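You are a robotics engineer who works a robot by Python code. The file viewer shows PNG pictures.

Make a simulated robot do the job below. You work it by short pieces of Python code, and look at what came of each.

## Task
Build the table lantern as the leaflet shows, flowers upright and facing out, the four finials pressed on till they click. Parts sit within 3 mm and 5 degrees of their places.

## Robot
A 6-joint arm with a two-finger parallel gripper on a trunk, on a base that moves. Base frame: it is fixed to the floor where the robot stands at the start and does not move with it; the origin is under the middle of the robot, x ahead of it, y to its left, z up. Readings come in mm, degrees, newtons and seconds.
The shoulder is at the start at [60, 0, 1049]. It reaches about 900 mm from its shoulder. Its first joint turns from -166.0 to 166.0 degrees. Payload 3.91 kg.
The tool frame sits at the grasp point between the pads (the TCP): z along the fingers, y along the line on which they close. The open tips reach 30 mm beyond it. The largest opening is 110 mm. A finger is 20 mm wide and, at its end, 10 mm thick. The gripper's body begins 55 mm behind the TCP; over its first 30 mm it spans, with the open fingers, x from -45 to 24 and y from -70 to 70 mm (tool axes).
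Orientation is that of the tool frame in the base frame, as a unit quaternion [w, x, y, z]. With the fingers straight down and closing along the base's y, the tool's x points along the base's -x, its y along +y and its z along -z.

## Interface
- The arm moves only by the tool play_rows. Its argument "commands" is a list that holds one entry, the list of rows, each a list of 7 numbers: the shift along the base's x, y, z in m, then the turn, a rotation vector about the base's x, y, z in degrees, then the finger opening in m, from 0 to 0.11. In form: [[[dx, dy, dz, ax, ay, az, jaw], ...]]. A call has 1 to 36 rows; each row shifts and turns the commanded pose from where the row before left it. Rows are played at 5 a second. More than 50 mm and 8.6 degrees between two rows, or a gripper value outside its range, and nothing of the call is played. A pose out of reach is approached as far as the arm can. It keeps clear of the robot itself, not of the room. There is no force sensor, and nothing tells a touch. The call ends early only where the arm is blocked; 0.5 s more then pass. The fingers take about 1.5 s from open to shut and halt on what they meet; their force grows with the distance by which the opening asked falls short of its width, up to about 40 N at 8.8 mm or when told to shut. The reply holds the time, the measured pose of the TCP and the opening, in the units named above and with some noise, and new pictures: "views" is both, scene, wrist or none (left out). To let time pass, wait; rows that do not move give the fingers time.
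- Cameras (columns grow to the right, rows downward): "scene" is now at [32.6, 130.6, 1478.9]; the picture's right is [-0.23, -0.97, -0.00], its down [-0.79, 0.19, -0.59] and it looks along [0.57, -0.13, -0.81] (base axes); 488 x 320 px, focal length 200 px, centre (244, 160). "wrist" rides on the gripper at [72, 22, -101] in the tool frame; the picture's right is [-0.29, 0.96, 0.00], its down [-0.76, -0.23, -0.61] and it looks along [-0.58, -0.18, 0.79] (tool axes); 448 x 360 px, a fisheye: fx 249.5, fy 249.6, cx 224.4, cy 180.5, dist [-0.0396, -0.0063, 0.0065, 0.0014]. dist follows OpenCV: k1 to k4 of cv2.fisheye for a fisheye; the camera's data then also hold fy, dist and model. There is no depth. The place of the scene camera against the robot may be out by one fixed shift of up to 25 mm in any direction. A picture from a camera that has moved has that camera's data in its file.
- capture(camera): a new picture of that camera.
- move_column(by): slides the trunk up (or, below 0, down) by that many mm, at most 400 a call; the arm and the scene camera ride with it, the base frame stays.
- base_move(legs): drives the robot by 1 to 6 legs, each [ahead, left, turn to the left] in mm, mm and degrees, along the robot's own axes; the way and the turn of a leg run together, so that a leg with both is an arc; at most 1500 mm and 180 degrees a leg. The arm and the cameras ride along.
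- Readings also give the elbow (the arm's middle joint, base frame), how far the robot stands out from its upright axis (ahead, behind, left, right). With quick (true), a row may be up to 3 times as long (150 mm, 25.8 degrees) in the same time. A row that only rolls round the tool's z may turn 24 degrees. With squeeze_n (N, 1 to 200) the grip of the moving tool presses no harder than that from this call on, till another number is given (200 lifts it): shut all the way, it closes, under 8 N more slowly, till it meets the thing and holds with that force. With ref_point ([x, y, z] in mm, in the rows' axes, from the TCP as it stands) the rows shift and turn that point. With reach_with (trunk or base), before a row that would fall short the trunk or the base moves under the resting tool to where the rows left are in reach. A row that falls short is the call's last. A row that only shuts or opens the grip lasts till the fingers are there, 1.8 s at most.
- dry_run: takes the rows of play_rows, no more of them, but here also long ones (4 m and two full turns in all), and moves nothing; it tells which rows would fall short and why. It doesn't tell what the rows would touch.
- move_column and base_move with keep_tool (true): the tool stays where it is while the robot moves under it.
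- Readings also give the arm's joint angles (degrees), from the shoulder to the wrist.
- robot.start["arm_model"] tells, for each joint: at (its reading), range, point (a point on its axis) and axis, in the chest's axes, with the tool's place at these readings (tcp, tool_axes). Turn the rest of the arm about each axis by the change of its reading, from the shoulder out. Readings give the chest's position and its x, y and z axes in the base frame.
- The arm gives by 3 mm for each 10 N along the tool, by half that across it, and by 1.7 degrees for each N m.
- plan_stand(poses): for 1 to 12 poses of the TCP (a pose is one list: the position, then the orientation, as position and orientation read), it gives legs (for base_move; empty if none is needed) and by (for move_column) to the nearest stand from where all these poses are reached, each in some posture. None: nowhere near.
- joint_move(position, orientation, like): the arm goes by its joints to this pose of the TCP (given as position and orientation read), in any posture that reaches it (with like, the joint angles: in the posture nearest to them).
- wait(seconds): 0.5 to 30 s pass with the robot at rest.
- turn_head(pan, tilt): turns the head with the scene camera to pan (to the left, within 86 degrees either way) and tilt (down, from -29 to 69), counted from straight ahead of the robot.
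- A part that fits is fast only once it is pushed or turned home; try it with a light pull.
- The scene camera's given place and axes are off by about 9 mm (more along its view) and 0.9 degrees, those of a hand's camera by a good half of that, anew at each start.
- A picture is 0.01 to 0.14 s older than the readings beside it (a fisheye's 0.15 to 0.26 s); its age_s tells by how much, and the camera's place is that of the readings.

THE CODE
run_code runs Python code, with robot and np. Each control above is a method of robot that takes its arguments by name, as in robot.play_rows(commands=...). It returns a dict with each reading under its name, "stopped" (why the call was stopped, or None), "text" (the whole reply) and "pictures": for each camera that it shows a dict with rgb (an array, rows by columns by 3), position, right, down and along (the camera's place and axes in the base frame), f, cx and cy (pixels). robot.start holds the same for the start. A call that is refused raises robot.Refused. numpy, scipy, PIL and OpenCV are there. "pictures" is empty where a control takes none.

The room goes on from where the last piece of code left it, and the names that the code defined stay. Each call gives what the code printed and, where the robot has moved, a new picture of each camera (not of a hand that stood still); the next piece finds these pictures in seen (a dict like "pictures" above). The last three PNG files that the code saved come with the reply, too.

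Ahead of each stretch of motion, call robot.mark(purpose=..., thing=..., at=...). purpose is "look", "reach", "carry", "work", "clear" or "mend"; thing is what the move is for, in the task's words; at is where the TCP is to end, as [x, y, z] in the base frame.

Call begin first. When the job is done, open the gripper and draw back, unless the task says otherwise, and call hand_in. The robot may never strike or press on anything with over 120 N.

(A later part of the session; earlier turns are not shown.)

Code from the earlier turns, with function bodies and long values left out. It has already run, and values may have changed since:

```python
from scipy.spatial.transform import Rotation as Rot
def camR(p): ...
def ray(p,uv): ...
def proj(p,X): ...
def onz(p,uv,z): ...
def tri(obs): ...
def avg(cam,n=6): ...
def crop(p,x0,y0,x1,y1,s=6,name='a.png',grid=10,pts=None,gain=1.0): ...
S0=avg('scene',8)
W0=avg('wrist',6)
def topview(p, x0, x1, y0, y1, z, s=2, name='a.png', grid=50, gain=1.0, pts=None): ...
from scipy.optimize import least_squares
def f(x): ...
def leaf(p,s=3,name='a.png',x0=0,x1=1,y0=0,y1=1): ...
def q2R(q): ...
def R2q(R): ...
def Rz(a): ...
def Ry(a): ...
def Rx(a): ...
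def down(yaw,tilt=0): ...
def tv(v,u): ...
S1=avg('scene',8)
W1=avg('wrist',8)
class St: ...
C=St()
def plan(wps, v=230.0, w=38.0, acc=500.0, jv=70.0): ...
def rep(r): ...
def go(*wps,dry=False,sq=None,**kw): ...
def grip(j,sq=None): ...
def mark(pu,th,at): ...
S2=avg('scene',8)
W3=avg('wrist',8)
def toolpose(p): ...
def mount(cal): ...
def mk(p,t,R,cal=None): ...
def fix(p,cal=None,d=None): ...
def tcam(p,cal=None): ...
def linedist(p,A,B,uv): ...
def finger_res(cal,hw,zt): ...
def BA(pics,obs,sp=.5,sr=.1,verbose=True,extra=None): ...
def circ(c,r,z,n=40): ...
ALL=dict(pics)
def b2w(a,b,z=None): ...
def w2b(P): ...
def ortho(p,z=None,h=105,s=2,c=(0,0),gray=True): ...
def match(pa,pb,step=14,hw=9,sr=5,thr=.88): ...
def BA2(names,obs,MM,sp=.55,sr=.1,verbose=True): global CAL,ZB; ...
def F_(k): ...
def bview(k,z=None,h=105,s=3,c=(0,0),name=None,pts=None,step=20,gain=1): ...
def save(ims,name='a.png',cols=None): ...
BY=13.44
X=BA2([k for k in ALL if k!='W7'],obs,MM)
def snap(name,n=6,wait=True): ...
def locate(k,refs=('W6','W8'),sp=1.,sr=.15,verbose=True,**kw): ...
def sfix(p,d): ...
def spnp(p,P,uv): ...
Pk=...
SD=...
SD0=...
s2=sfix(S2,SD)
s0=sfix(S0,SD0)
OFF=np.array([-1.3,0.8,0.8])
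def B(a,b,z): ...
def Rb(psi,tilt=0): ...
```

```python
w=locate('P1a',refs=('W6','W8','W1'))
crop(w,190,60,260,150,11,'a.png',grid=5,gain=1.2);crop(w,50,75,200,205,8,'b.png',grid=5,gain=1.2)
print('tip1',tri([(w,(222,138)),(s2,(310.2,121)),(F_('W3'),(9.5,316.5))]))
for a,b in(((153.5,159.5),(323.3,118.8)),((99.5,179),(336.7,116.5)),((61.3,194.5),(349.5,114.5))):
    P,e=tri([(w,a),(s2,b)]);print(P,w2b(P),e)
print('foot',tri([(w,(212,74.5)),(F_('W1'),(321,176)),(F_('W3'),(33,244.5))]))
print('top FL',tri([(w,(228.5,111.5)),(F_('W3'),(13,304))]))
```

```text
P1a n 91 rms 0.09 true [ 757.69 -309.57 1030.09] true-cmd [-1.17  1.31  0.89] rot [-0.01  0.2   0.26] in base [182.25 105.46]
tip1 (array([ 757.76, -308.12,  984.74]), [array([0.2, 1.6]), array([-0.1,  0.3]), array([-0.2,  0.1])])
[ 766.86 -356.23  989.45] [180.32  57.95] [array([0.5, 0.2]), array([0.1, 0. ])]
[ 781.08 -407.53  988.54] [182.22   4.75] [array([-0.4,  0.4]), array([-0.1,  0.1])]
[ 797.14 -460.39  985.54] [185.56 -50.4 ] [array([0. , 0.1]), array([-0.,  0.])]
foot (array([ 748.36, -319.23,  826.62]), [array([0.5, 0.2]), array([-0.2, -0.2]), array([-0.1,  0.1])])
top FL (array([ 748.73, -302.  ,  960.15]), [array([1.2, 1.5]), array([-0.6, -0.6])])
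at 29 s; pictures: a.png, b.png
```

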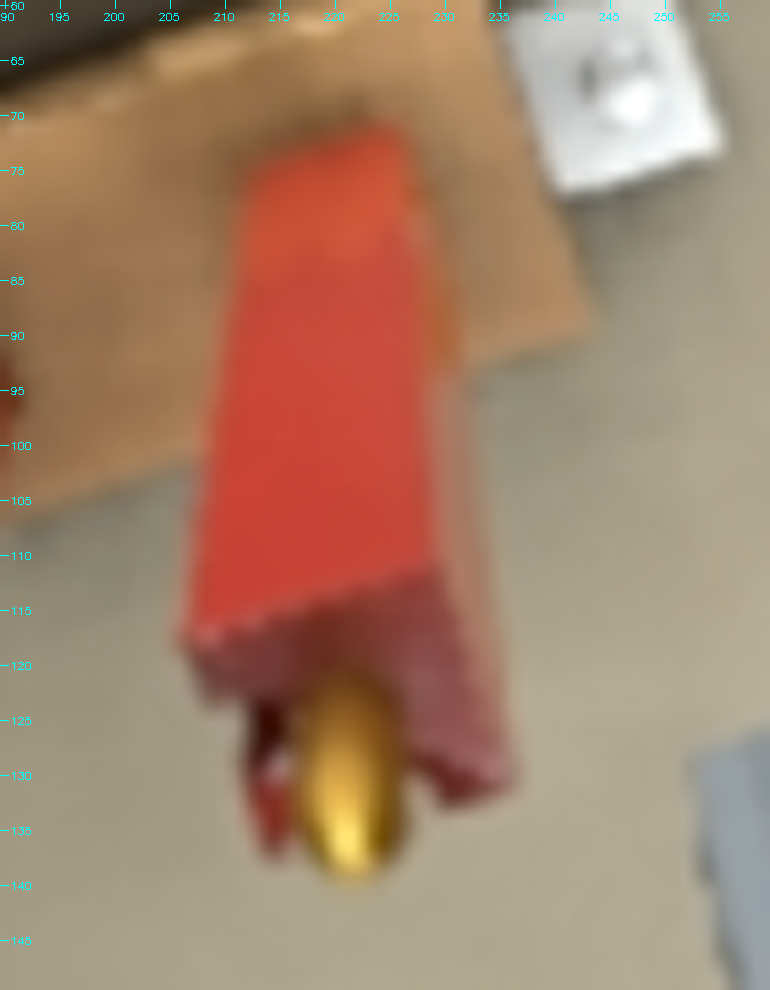

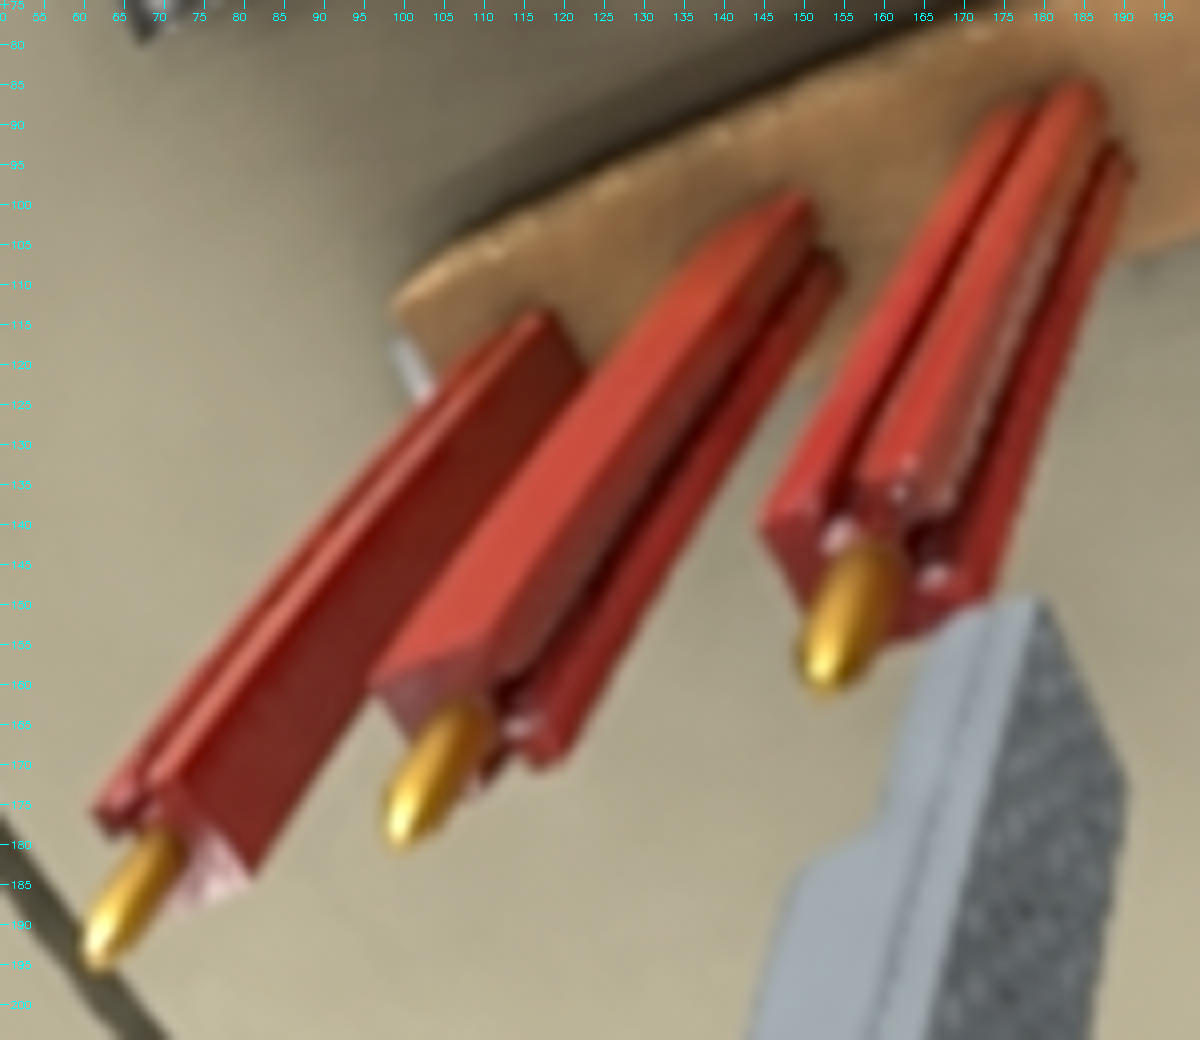

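```python
CN={'FR':(-1,-1),'FL':(-1,1),'BL':(1,1),'BR':(1,-1)}
po=[('P1a',0,'FR',1,(206.3,117.7)),('P1a',0,'FL',1,(229.5,111)),('P1a',0,'BL',1,(236.3,131)),('P1a',0,'BR',1,(214,138)),('P1a',0,'FR',0,(212,75)),('P1a',0,'FL',0,(226,71)),
('P1a',1,'FR',1,(144.7,139.5)),('P1a',1,'FL',1,(166,132.5)),('P1a',1,'FL',0,(186,84.3)),('P1a',1,'BL',0,(191.5,95.5)),
('P1a',2,'FR',1,(95.8,160)),('P1a',2,'FL',1,(110.5,154)),('P1a',2,'BL',1,(119.8,169.3)),('P1a',2,'FL',0,(149.5,98.7)),('P1a',2,'BL',0,(155,108.5)),
('P1a',3,'FR',1,(61,175.7)),('P1a',3,'FL',1,(71.5,171.5)),('P1a',3,'BL',1,(81,184.3)),('P1a',3,'FL',0,(117.7,113)),
('W1',3,'FR',0,(244,195)),('W1',3,'FL',0,(253,193.3)),('W1',2,'FR',0,(270,188.3)),('W1',2,'FL',0,(279,187)),('W1',1,'FR',0,(296,182)),('W1',1,'FL',0,(304,180)),('W1',0,'FR',0,(321,176)),
('W3',0,'FR',0,(33,244.5)),('W3',0,'BL',0,(44,249.5)),('W3',0,'BL',1,(19,308))]
def pp(x,i,cn,top):
    v=Rz(x[3])@np.array([CN[cn][0]*x[4]/2,CN[cn][1]*x[4]/2-i*x[2],0]) if cn else Rz(x[3])@np.array([0,-i*x[2],0])
    return b2w(x[0]+v[0],x[1]+v[1],x[5+top])
FF={k:F_(k) for k in ALL}
s=least_squares(lambda x:np.concatenate([proj(FF[k],pp(x,i,cn,t))-uv for k,i,cn,t,uv in po]),[182,105,51,1,18,827,962],loss='soft_l1');PX=s.x
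print(PX,s.fun.reshape(-1,2).round(1).tolist());print([w2b(pp(PX,i,None,1)) for i in range(4)])
bview('P1a',z=PX[6],h=95,s=7,c=(182,30),name='a.png',step=10,pts=[w2b(pp(PX,i,cn,1)) for i in range(4) for cn in CN],gain=1.2);
for z in(980,983,986,989):print(z,w2b(onz(w,[(221.7,137.5),(152.8,159.5),(99.7,179.5),(61.5,194.5)],z)).round(1).tolist())
```

```text
[180.23 107.14  51.98   1.54  17.09 825.83 965.3 ] [[0.2, 0.1], [-0.4, -0.3], [-0.0, -0.1], [0.5, -0.5], [0.9, 0.2], [0.1, -0.0], [-0.3, 0.3], [-2.6, 0.2], [0.7, 0.1], [0.1, 0.6], [0.3, -0.4], [-0.0, -0.5], [0.5, -0.0], [1.1, -0.1], [0.8, 1.1], [-0.2, 0.0], [-0.3, -0.7], [-0.3, 0.1], [1.3, -0.2], [-0.4, 0.2], [-0.8, -0.2], [-0.3, 0.5], [-0.7, -0.3], [-0.4, 0.4], [-0.0, 0.2], [-0.3, -0.1], [0.4, 0.2], [-1.0, 0.3], [-1.8, 1.9]]
[array([180.23, 107.14]), array([181.63,  55.17]), array([183.03,   3.21]), array([184.43, -48.76])]
980 [[183.4, 106.3], [184.6, 52.4], [186.9, -2.1], [188.5, -56.9]]
983 [[181.9, 106.7], [183.1, 53.9], [185.3, 0.5], [186.9, -53.2]]
986 [[180.4, 107.2], [181.6, 55.5], [183.8, 3.1], [185.3, -49.6]]
989 [[178.9, 107.7], [180.1, 57.0], [182.2, 5.7], [183.7, -45.9]]
at 29 s; pictures: a.png
```

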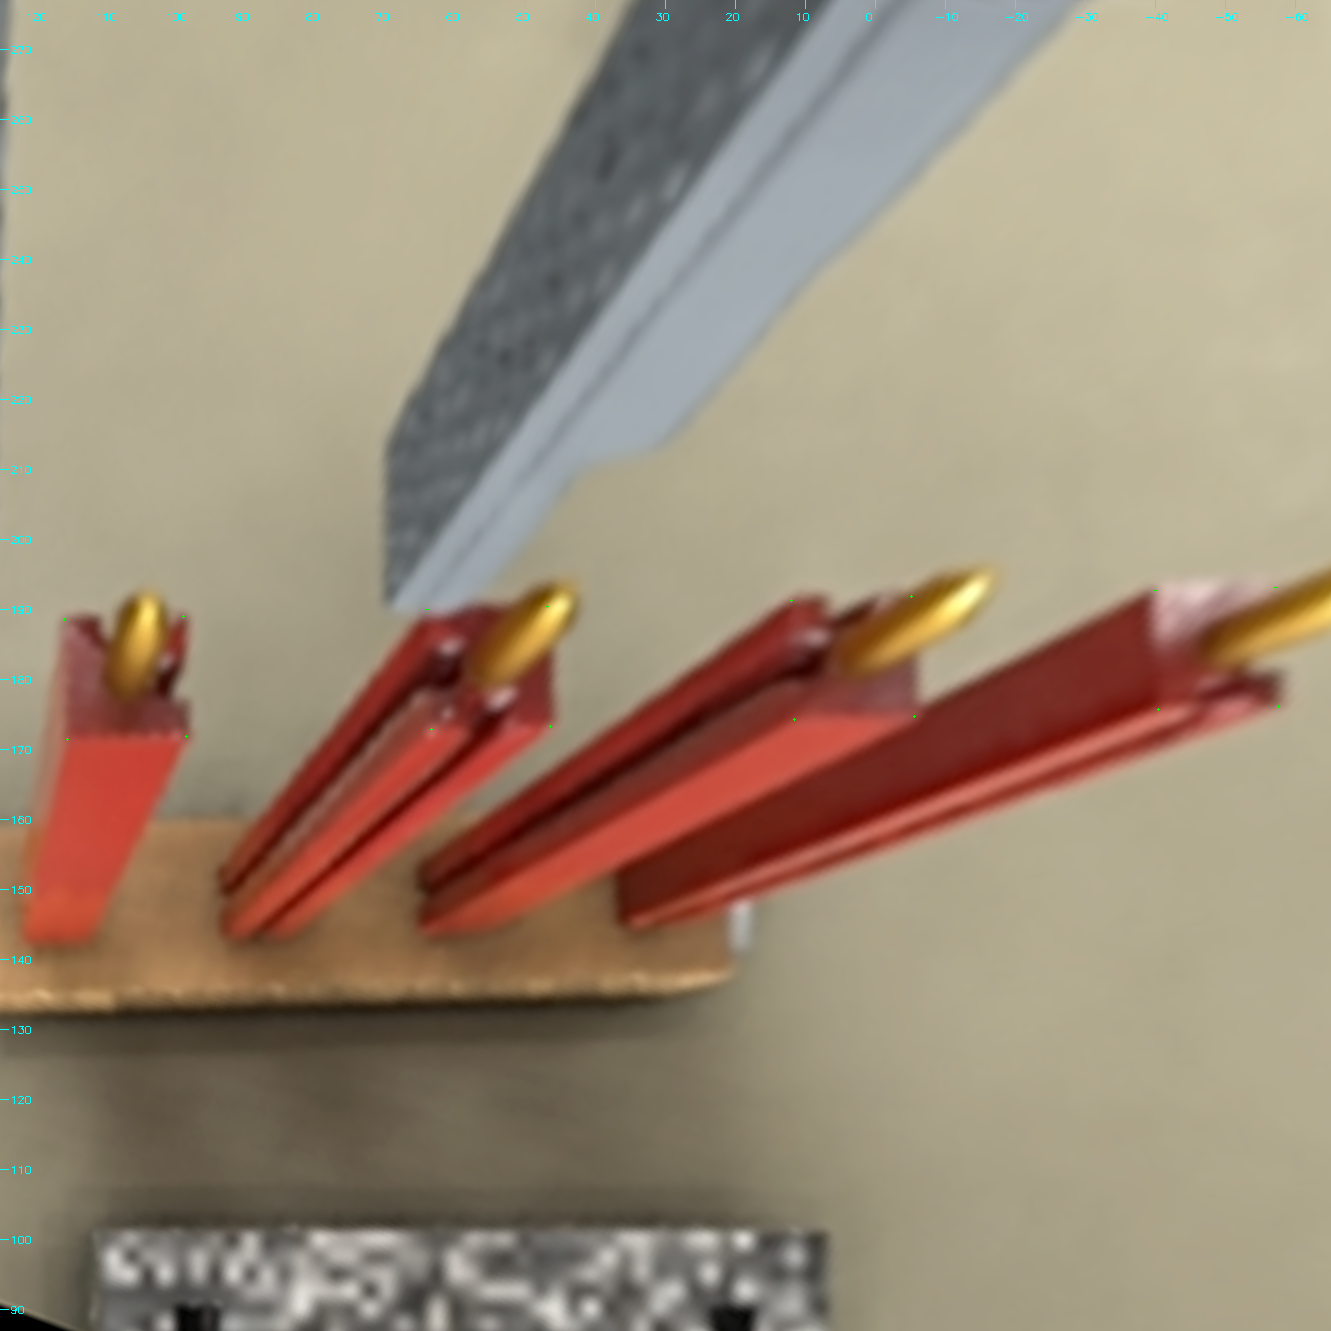

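```python
PO=[w2b(pp(PX,i,None,1)) for i in range(4)]
OFFP=np.array([-1.2,1.2,0.9])
def B(a,b,z,off=None): return b2w(a,b,z)-(OFF if off is None else off)
mark('reach','post',B(*PO[0],958,OFFP))
r=go(dict(p=B(*PO[0],1000,OFFP),R=Rb(1.3),j=34),dict(p=B(*PO[0],958,OFFP),j=30,v=120))
snap('P1b',6)
grip(0,sq=40)
snap('P1c',6)
def postpts(a,b,z0=826,z1=966,w=17.5,psi=0):
    o=[]
    for cn in CN.values():
        v=Rz(psi)@np.array([cn[0]*w/2,cn[1]*w/2,0]);o+=[b2w(a+v[0],b+v[1],z) for z in (z0,z1)]
    return np.array(o)
pts=np.vstack([postpts(*PO[i],psi=1.5) for i in range(4)])
save([crop(ALL[k],170,70,270,240,6,None,pts=proj(F_(k),pts)) for k in('P1b','P1c')])
```

```text
t 31.0 pos [754.8, -309.1, 958.0] err [-1.74  0.51  0.9 ] rot err [ 0.1   0.13 -0.04] gap 29.7 J [28.6, 38.8, 0.0, 79.8, 0.1, 61.4, -28.1] chest z 1048.9  
P1b cam-cmd [-1.96 -0.28  1.09] read-cmd [-1.64  0.51  1.1 ] [ 0.01  0.16 -0.09]
t 32.3 pos [755.1, -309.3, 957.8] err [-1.44  0.31  0.7 ] rot err [ 0.43  0.29 -0.04] gap 17.4 J [28.7, 39.0, 0.0, 79.6, 0.3, 61.8, -28.3] chest z 1048.9  
P1c cam-cmd [-1.85  0.72  2.08] read-cmd [-1.44  0.21  0.7 ] [ 0.34  0.38 -0.  ]
at 33 s; pictures: scene, wrist, a.png
```

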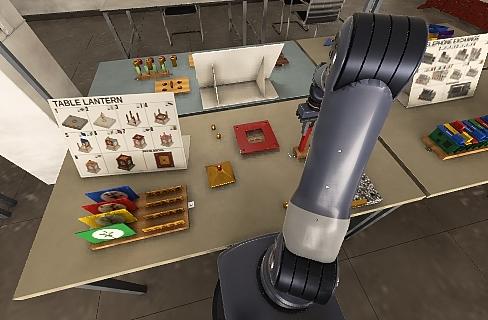

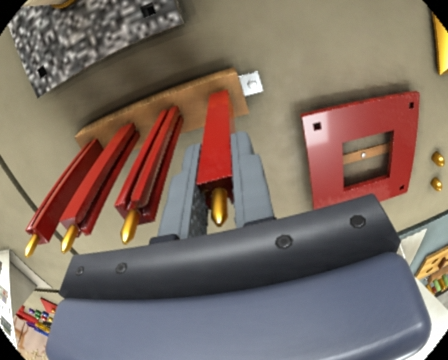

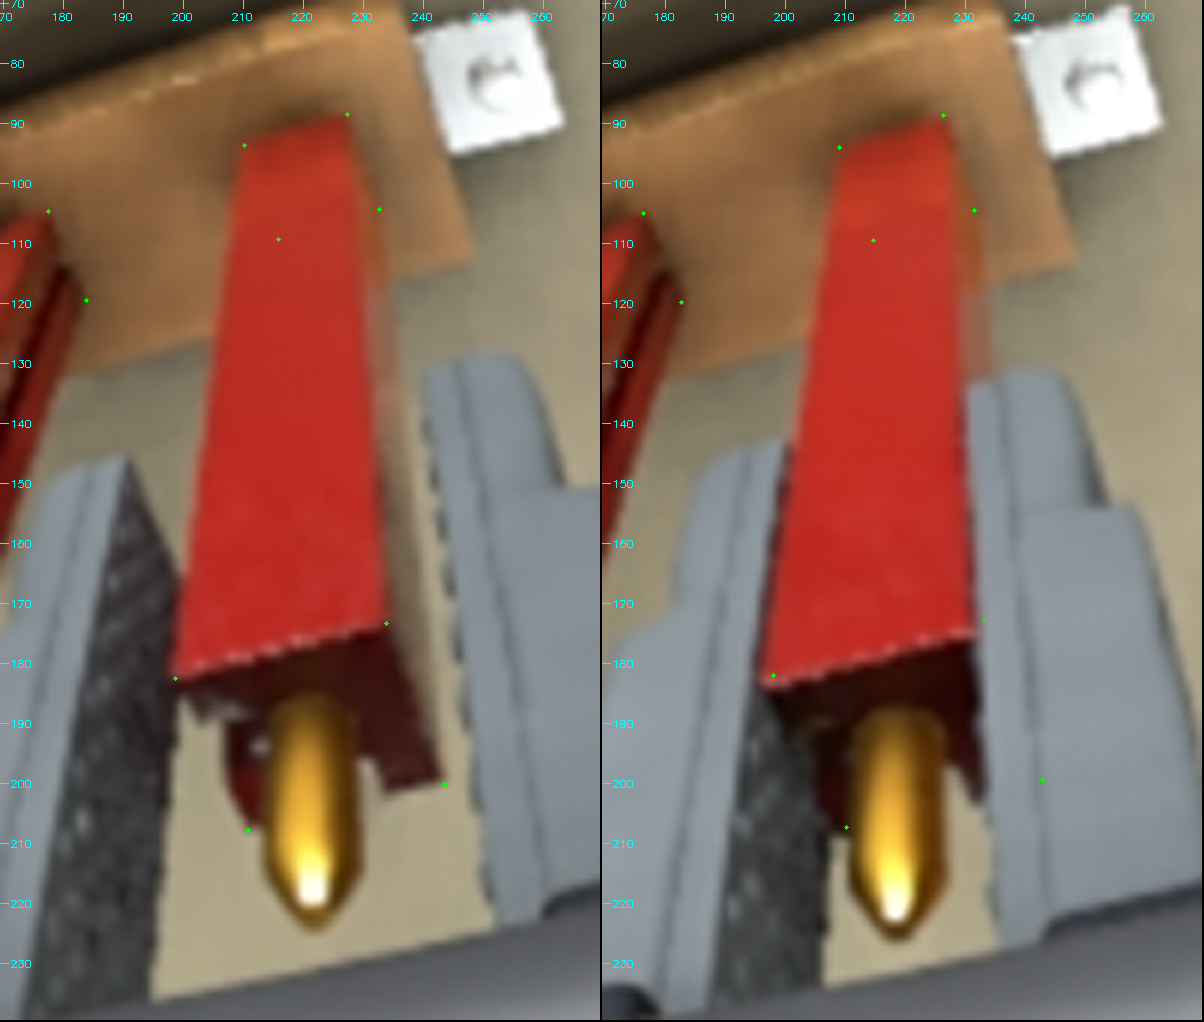

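```python
mark('carry','post',B(-70,70,960))
r=go(dict(p=B(*PO[0],990,OFFP),v=90,r=1),dict(p=B(*PO[0],1020,OFFP),r=25),dict(p=B(-45,72,1015),R=Rb(0),r=25),dict(p=B(-70,70,993)))
snap('P1d',8)
w=locate('P1d',refs=('W6','W8','W1'))
holes=np.array([b2w(a+i*6,b+j*6) for a in(-70,70) for b in(-70,70) for i in(-1,1) for j in(-1,1)])
save([crop(ALL['P1c'],180,65,260,240,6,None),crop(w,180,65,260,240,6,None,pts=proj(w,holes))])
crop(w,195,65,245,115,18,'b.png',grid=5,pts=proj(w,holes));
```

```text
t 35.9 pos [521.4, -404.0, 992.6] err [-0.5  -0.51  0.4 ] rot err [-0.37  0.19  0.34] gap 17.4 J [55.8, 13.0, 0.0, 111.0, -0.3, 56.0, -54.1] chest z 1048.9  
P1d cam-cmd [-1.37  1.31 -1.16] read-cmd [-0.5  -0.61  0.4 ] [-0.34  0.22  0.24]
P1d n 192 rms 0.12 true [ 521.   -402.73  992.37] true-cmd [-0.9   0.76  0.17] rot [-0.35  0.14  0.26] in base [-69.62  69.87]
at 36 s; pictures: scene, wrist, a.png, b.png
```

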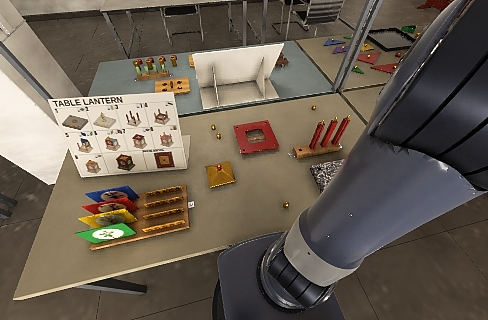

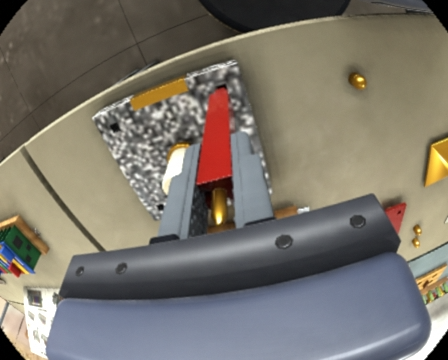

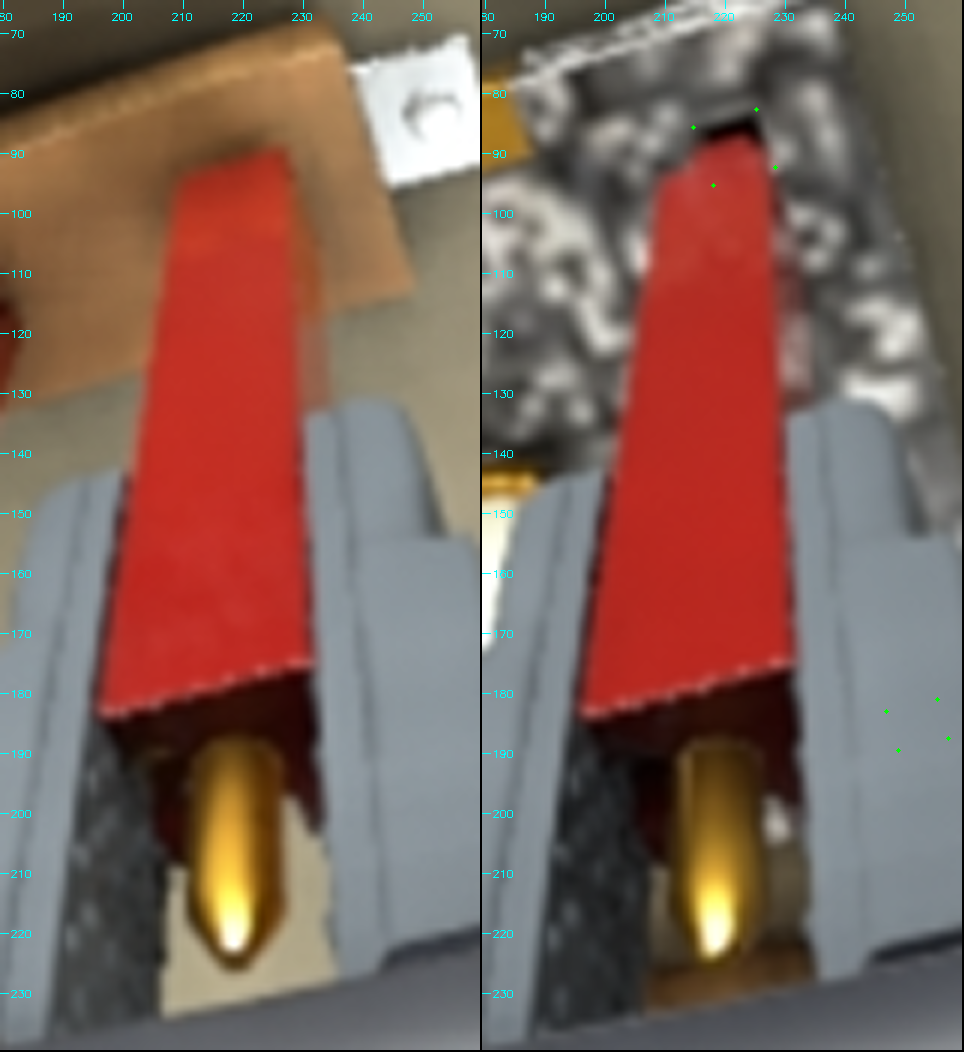

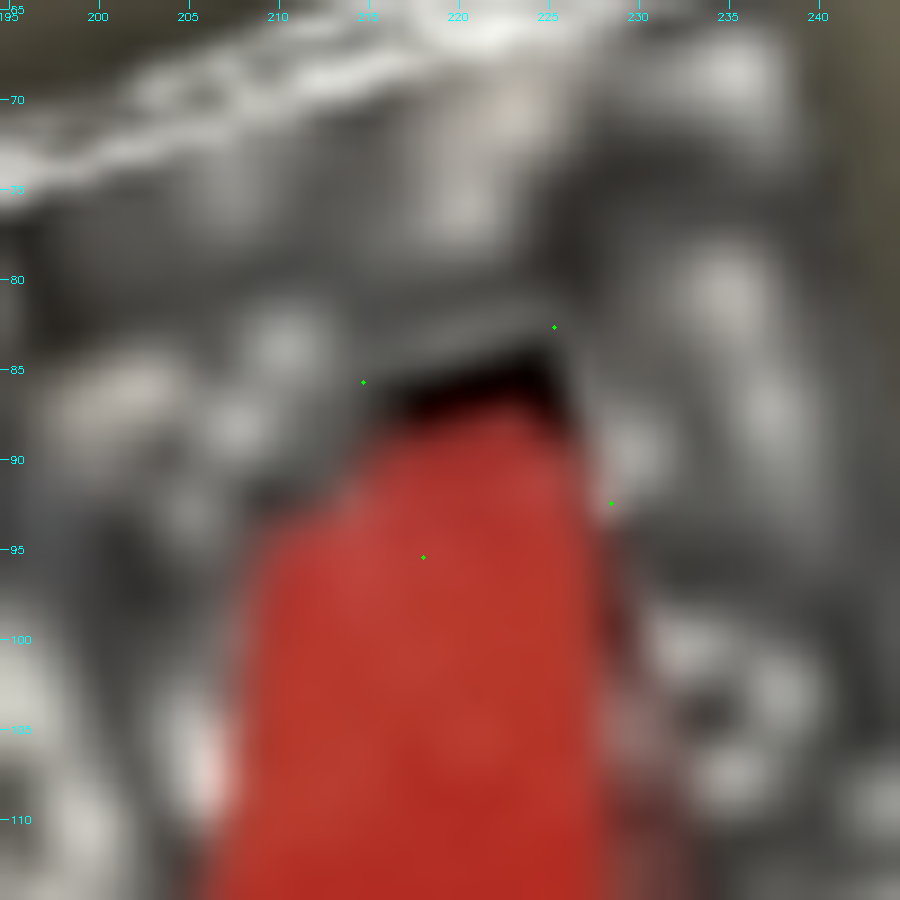

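```python
TC=lambda: tcam(W0)
def tz(uv,z): return onz(TC(),uv,z)   # pixel -> tool frame at depth z
def foot(uvs,zf):
    P=tz(uvs,zf);m=P.mean(0)+[-8.8,0,0];print('foot corners',P.tolist(),'w',np.linalg.norm(P[0]-P[1]));return m
ft=foot([(209.2,93.8),(226.6,89.2)],132.3);print(ft)
top=foot([(195.7,184),(231.5,174.7)],-7.7);print(top)
fw=w['t']+w['R']@ft;tw=w['t']+w['R']@top;print(w2b(fw),fw[2],w2b(tw))
for L in (16,18,20,22,24):print(L,tz([(215.5,89),(223.6,86.8)],132.3+L)[:,:2].round(1).tolist())
```

```text
foot corners [[7.823312951365082, -9.045136965491906, 132.3], [7.230040965246516, 8.385571195447685, 132.3]] w 17.44080154813302
[ -1.27  -0.33 132.3 ]
foot corners [[7.472881538014761, -9.602875804224254, -7.700000000000003], [7.54387818411891, 8.315549495590837, -7.700000000000003]] w 17.918565951236488
[-1.29 -0.64 -7.7 ]
[-68.84  68.83] 860.0697940049575 [-68.3   69.27]
16 [[6.3, -3.5], [6.1, 5.1]]
18 [[5.8, -3.7], [5.6, 5.0]]
20 [[5.2, -4.0], [5.0, 4.8]]
22 [[4.7, -4.2], [4.5, 4.7]]
24 [[4.1, -4.4], [3.9, 4.5]]
at 36 s; pictures: none, as the robot has not moved
```

```python
def dB(a,b,z=0): return Rz(BY)@np.array([a,b,z],float)
def zerr(): return C.last['position'][2]-C.p[2]
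def seat(d,dz1,dz2,lim=2.4,v=35):
    p0=C.p+dB(*d[:2])
    go(dict(p=p0+[0,0,-3],r=2,v=v),dict(p=p0+[0,0,-dz1],v=v))
    if zerr()>lim: print('resisting');return False
    go(dict(p=p0+[0,0,-dz2],v=v));return True
e=np.array([-70,70])-w2b(fw)
ok=seat(e,17,33.5)
snap('P1e',6);w=locate('P1e',refs=('W6','W8','W1'))
save([crop(ALL['P1d'],180,65,260,240,6,None),crop(w,180,65,260,240,6,None)])
```

```text
t 37.9 pos [520.8, -402.3, 975.8] err [0.31 0.32 0.6 ] rot err [-0.37  0.19  0.23] gap 17.4 J [55.6, 15.0, 0.0, 112.5, -0.5, 52.5, -53.8] chest z 1048.9  
t 38.8 pos [520.7, -401.2, 959.9] err [0.21 1.42 1.2 ] rot err [-0.48  0.17  0.23] gap 17.4 J [55.5, 16.8, 0.0, 113.7, -0.6, 49.4, -53.6] chest z 1049.0  
P1e cam-cmd [-0.71  0.64  1.15] read-cmd [0.21 1.42 1.2 ] [-0.38  0.29  0.21]
P1e n 178 rms 0.12 true [ 520.38 -401.26  959.93] true-cmd [-0.11  1.36  1.23] rot [-0.51  0.21  0.2 ] in base [-69.88  71.44]
at 39 s; pictures: scene, wrist, a.png
```

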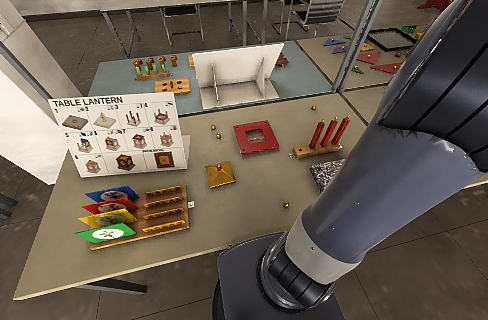

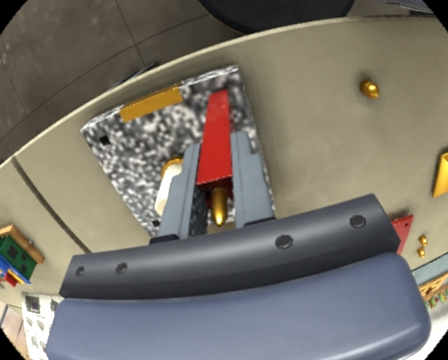

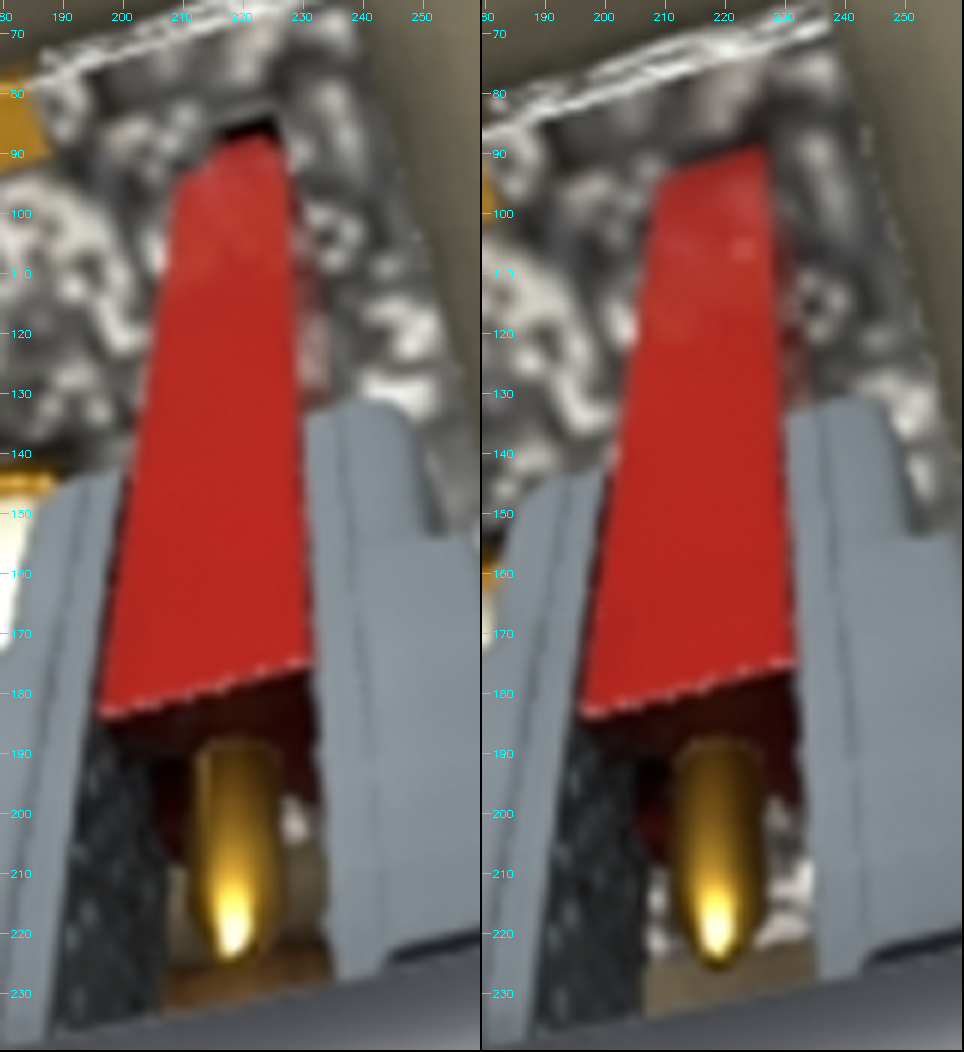

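```python
_=locate('P1b',refs=('W6','W8','W1'))
mark('clear','post',B(-30,70,1010))
grip(30)
OFFP=np.array([-1.3,0.5,0.9])
mark('reach','post',B(*PO[2],958,OFFP))
r=go(dict(p=B(-45,71,1020),r=30),dict(p=B(130,PO[2][1],1025),R=Rb(1.4),r=40),dict(p=B(*PO[2],1005,OFFP),r=25),dict(p=B(*PO[2],958,OFFP),v=120))
snap('P3b',6);w=locate('P3b',refs=('W6','W8','W1'))
crop(w,100,70,330,250,6,'a.png',pts=proj(w,pts));
```

```text
P1b n 81 rms 0.11 true [ 754.62 -309.56  958.54] true-cmd [-1.92  0.05  1.44] rot [ 0.01  0.17 -0.06] in base [179.26 106.18]
t 39.8 pos [519.5, -400.7, 957.4] err [-0.99  1.92 -1.3 ] rot err [0.09 0.24 0.23] gap 30.5 J [55.8, 17.0, 0.0, 113.8, -0.1, 49.4, -54.1] chest z 1048.8  
t 43.0 pos [783.0, -408.3, 958.2] err [-0.52  1.04  1.1 ] rot err [ 0.01 -0.11  0.09] gap 30.5 J [38.0, 46.4, 0.0, 66.4, 0.0, 67.1, -37.6] chest z 1048.9  
P3b cam-cmd [-1.3   2.03  0.46] read-cmd [-0.82  0.84  1.5 ] [-0.02  0.03 -0.02]
P3b n 13 rms 0.19 true [ 781.56 -408.16  958.1 ] true-cmd [-1.96  1.18  1.  ] rot [-0.02  0.05 -0.  ] in base [182.55   4.02]
at 43 s; pictures: scene, wrist, a.png
```

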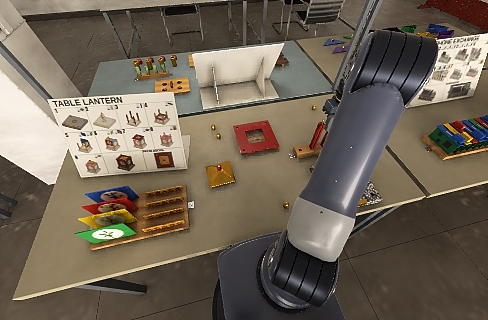

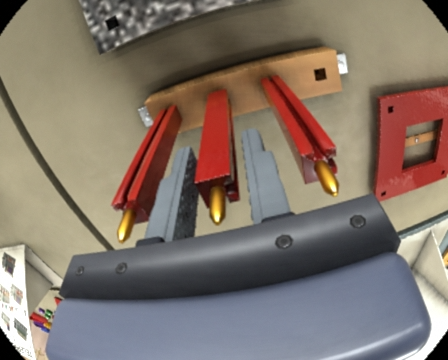

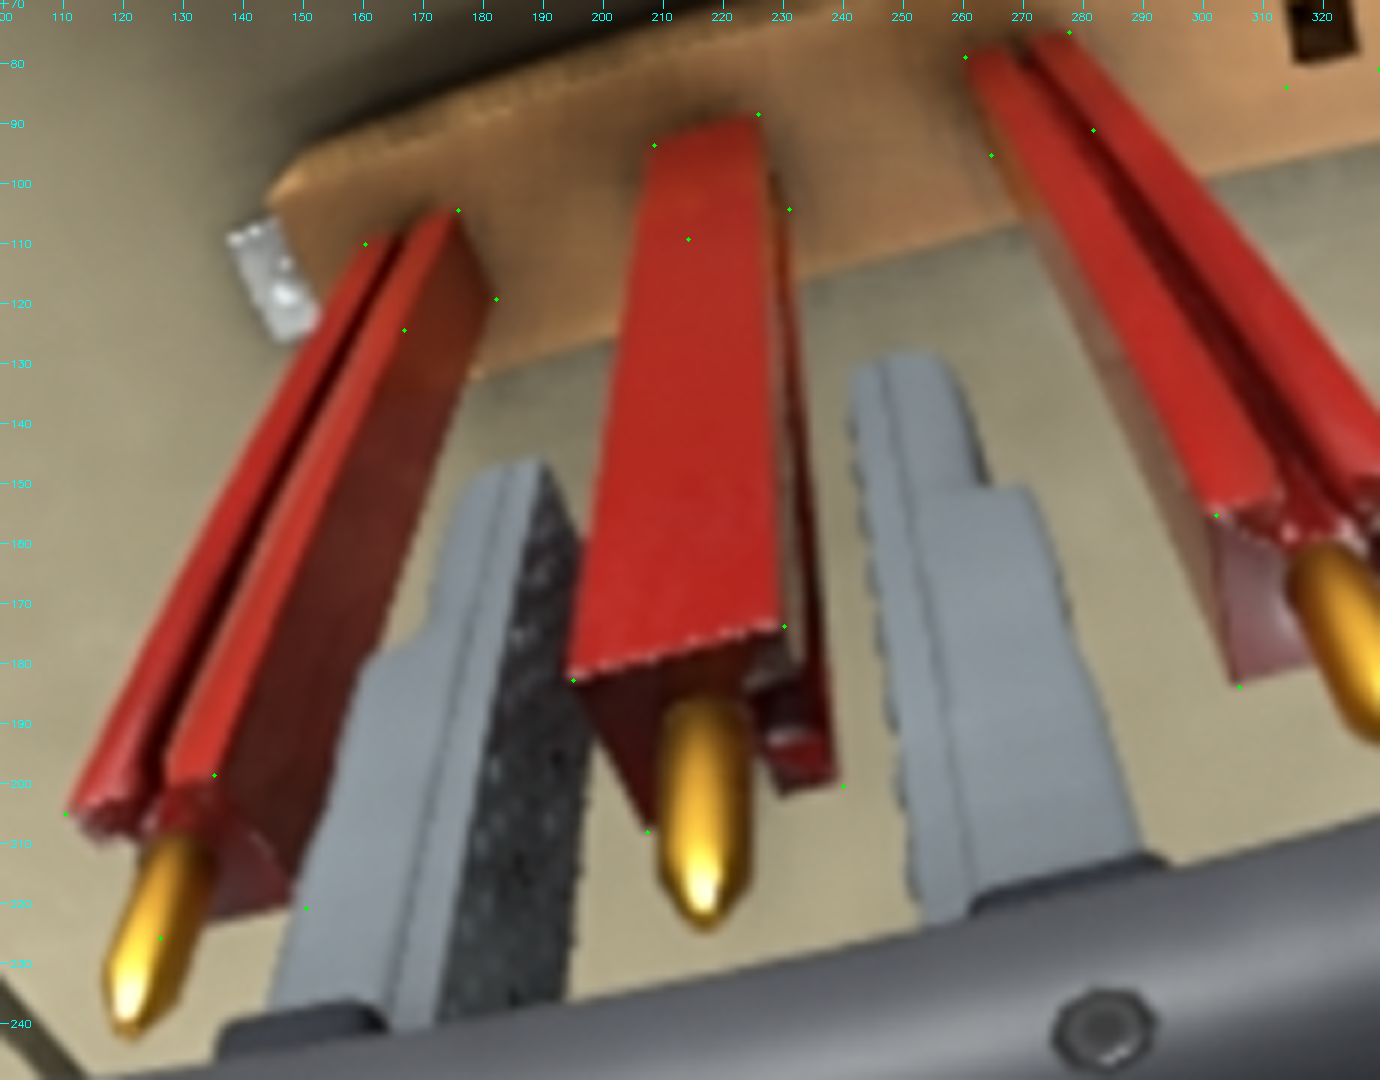

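```python
grip(0,sq=40)
mark('carry','post',B(-70,-70,960))
r=go(dict(p=B(*PO[2],990,OFFP),v=90,r=1),dict(p=B(*PO[2],1018,OFFP),r=20),dict(p=B(135,-2,1020),r=25),dict(p=B(50,-62,1018),r=50),dict(p=B(-50,-70,1012),R=Rb(0),r=20),dict(p=B(-70,-70,993)))
snap('P3d',8)
w=locate('P3d',refs=('W6','W8','W1'))
def redfit(p,zf=132.3):
    # front face's side edges and its lower/upper edge, from the red channel, in the tool frame
    im=p['rgb'].astype(np.float32);red=(im[...,0]-(im[...,1]+im[...,2])/2)
    return red
def showpost(k,ref='P1d'):
    w=F_(k);save([crop(ALL[ref],195,75,245,110,12,None,grid=5),crop(w,195,75,245,110,12,None,grid=5,pts=proj(w,holes)),crop(ALL[ref],190,165,240,230,12,None,grid=5),crop(w,190,165,240,230,12,None,grid=5)],cols=2)
showpost('P3d')
```

```text
t 44.0 pos [782.5, -408.8, 958.0] err [-1.02  0.54  0.9 ] rot err [0.   0.   0.09] gap 17.8 J [38.1, 46.4, 0.0, 66.5, 0.0, 67.1, -37.7] chest z 1048.9  
t 47.1 pos [553.5, -538.6, 993.4] err [-0.94  1.05  1.2 ] rot err [-0.23 -0.03 -0.  ] gap 17.2 J [66.8, 29.2, 0.0, 88.5, -0.1, 62.1, -65.1] chest z 1048.9  
P3d cam-cmd [-1.49  0.99  0.08] read-cmd [-0.94  1.05  1.1 ] [-0.16  0.03  0.09]
P3d n 245 rms 0.07 true [ 552.95 -539.14  993.15] true-cmd [-1.49  0.51  0.95] rot [-0.22  0.05  0.06] in base [-70.25 -70.24]
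at 48 s; pictures: scene, wrist, a.png
```

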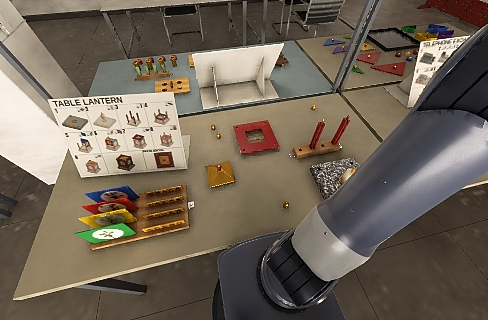

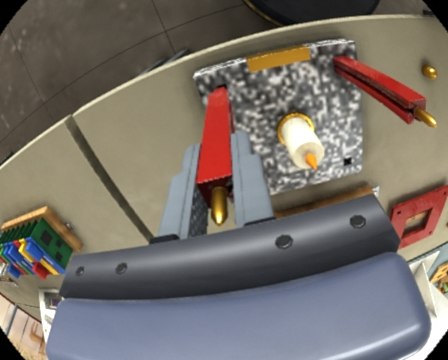

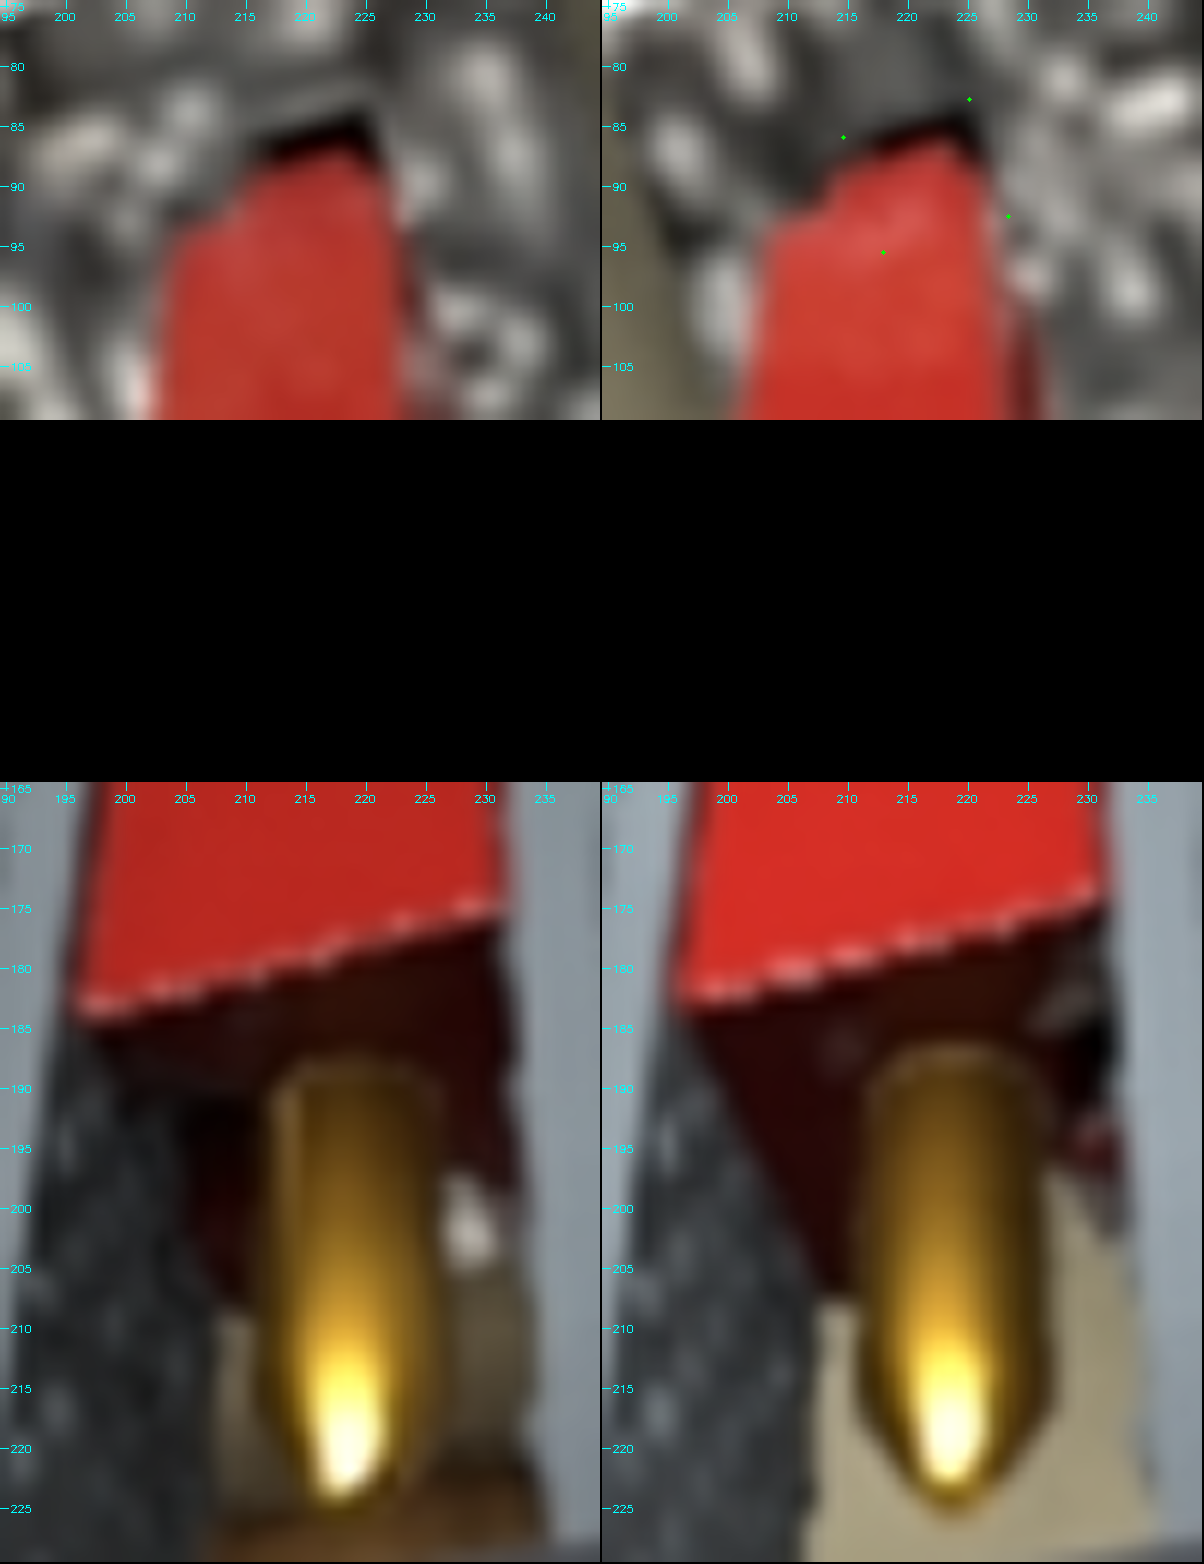

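```python
ft=foot([(208.4,93.0),(226.0,88.4)],132.2);fw=w['t']+w['R']@ft;print(ft,w2b(fw),fw[2])
e=np.array([-70,-70])-w2b(fw)
ok=seat(e,17,fw[2]-828+1.8)
snap('P3e',5);w=locate('P3e',refs=('W6','W8','W1'))
showpost('P3e','P1e')
```

```text
foot corners [[8.88826565948196, -9.499018544021482, 132.2], [8.220042422359668, 8.086452268572621, 132.2]] w 17.598162006164998
[ -0.25  -0.71 132.2 ] [-70.24 -71.4 ] 860.9493305124854
t 48.9 pos [553.3, -538.4, 974.8] err [-1.04 -0.17 -0.4 ] rot err [-0.37  0.19 -0.11] gap 17.2 J [66.5, 30.6, 0.0, 90.0, -0.3, 59.2, -64.6] chest z 1048.9  
t 49.6 pos [553.3, -537.8, 959.3] err [-1.04  0.43  1.85] rot err [-0.24  0.09 -0.  ] gap 17.2 J [66.6, 32.2, 0.0, 90.6, -0.2, 57.0, -64.7] chest z 1049.0  
P3e cam-cmd [-0.19  0.03  1.02] read-cmd [-1.14  0.63  1.85] [-0.27  0.19 -0.02]
P3e n 221 rms 0.09 true [ 553.66 -537.79  959.89] true-cmd [-0.68  0.44  2.44] rot [-0.32  0.13  0.02] in base [-69.25 -69.09]
at 50 s; pictures: scene, wrist, a.png
```

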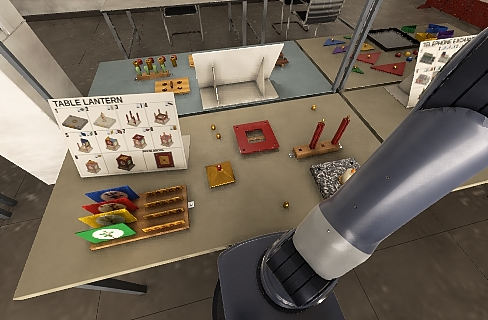

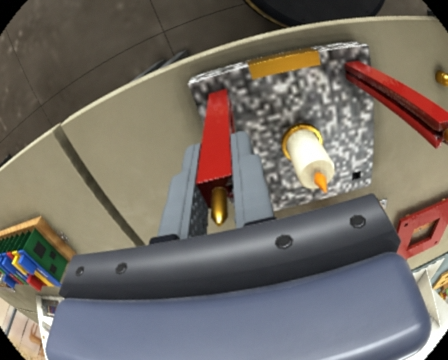

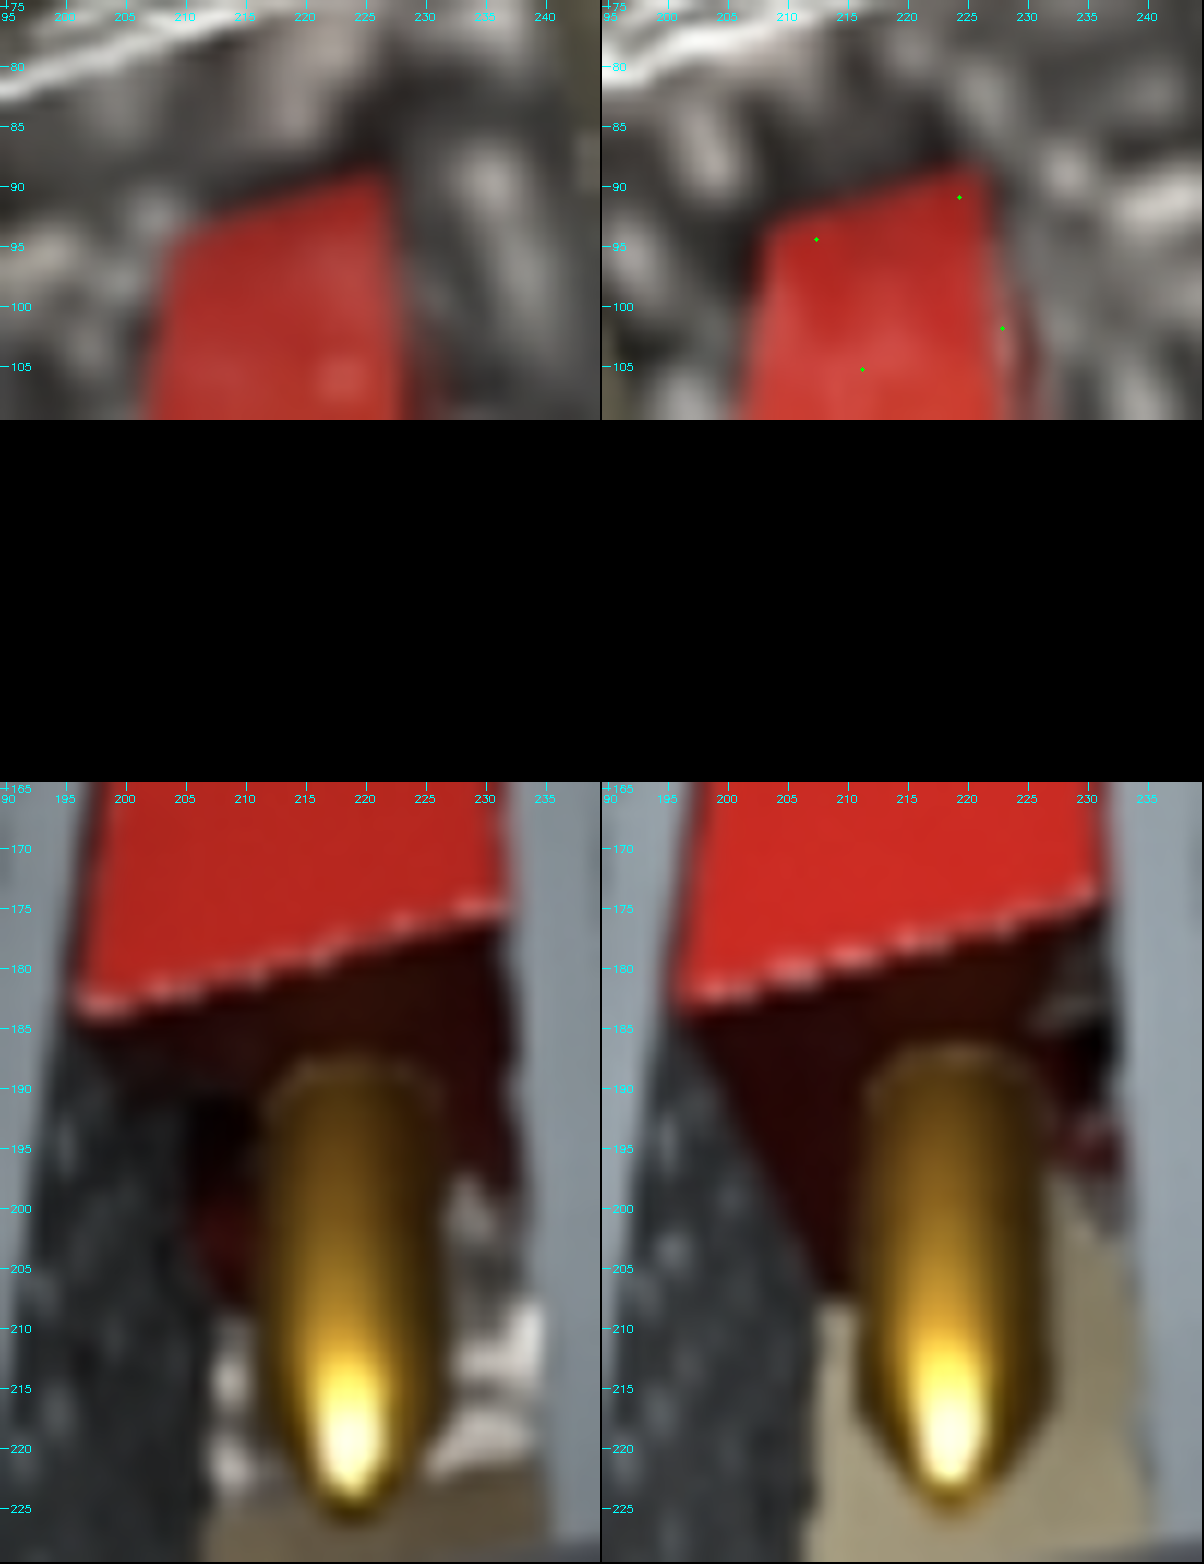

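```python
mark('clear','post',B(-45,-70,1020))
grip(30)
OFFP=np.array([-1.7,0.9,1.0])
mark('reach','post',B(*PO[3],958,OFFP))
r=go(dict(p=B(-45,-69,1020),r=30),dict(p=B(130,PO[3][1],1025),R=Rb(1.4),r=40),dict(p=B(*PO[3],1005,OFFP),r=25),dict(p=B(*PO[3],958,OFFP),v=120))
snap('P4b',5)
crop(ALL['P4b'],150,70,330,250,5,'a.png',gain=1.3);
```

```text
t 50.8 pos [553.9, -538.3, 957.0] err [-0.44 -0.07 -0.45] rot err [ 0.11  0.01 -0.  ] gap 30.4 J [66.6, 32.6, 0.0, 90.5, 0.0, 57.2, -64.9] chest z 1048.8  
t 53.8 pos [797.5, -458.5, 955.9] err [ 0.14  1.46 -1.1 ] rot err [-0.01  0.11  0.11] gap 30.4 J [42.1, 51.8, 0.0, 56.9, 0.0, 71.4, -41.8] chest z 1048.9  
P4b cam-cmd [ 0.01  0.86 -2.55] read-cmd [ 0.14  1.36 -0.9 ] [-0.03  0.11  0.  ]
at 54 s; pictures: scene, wrist, a.png
```

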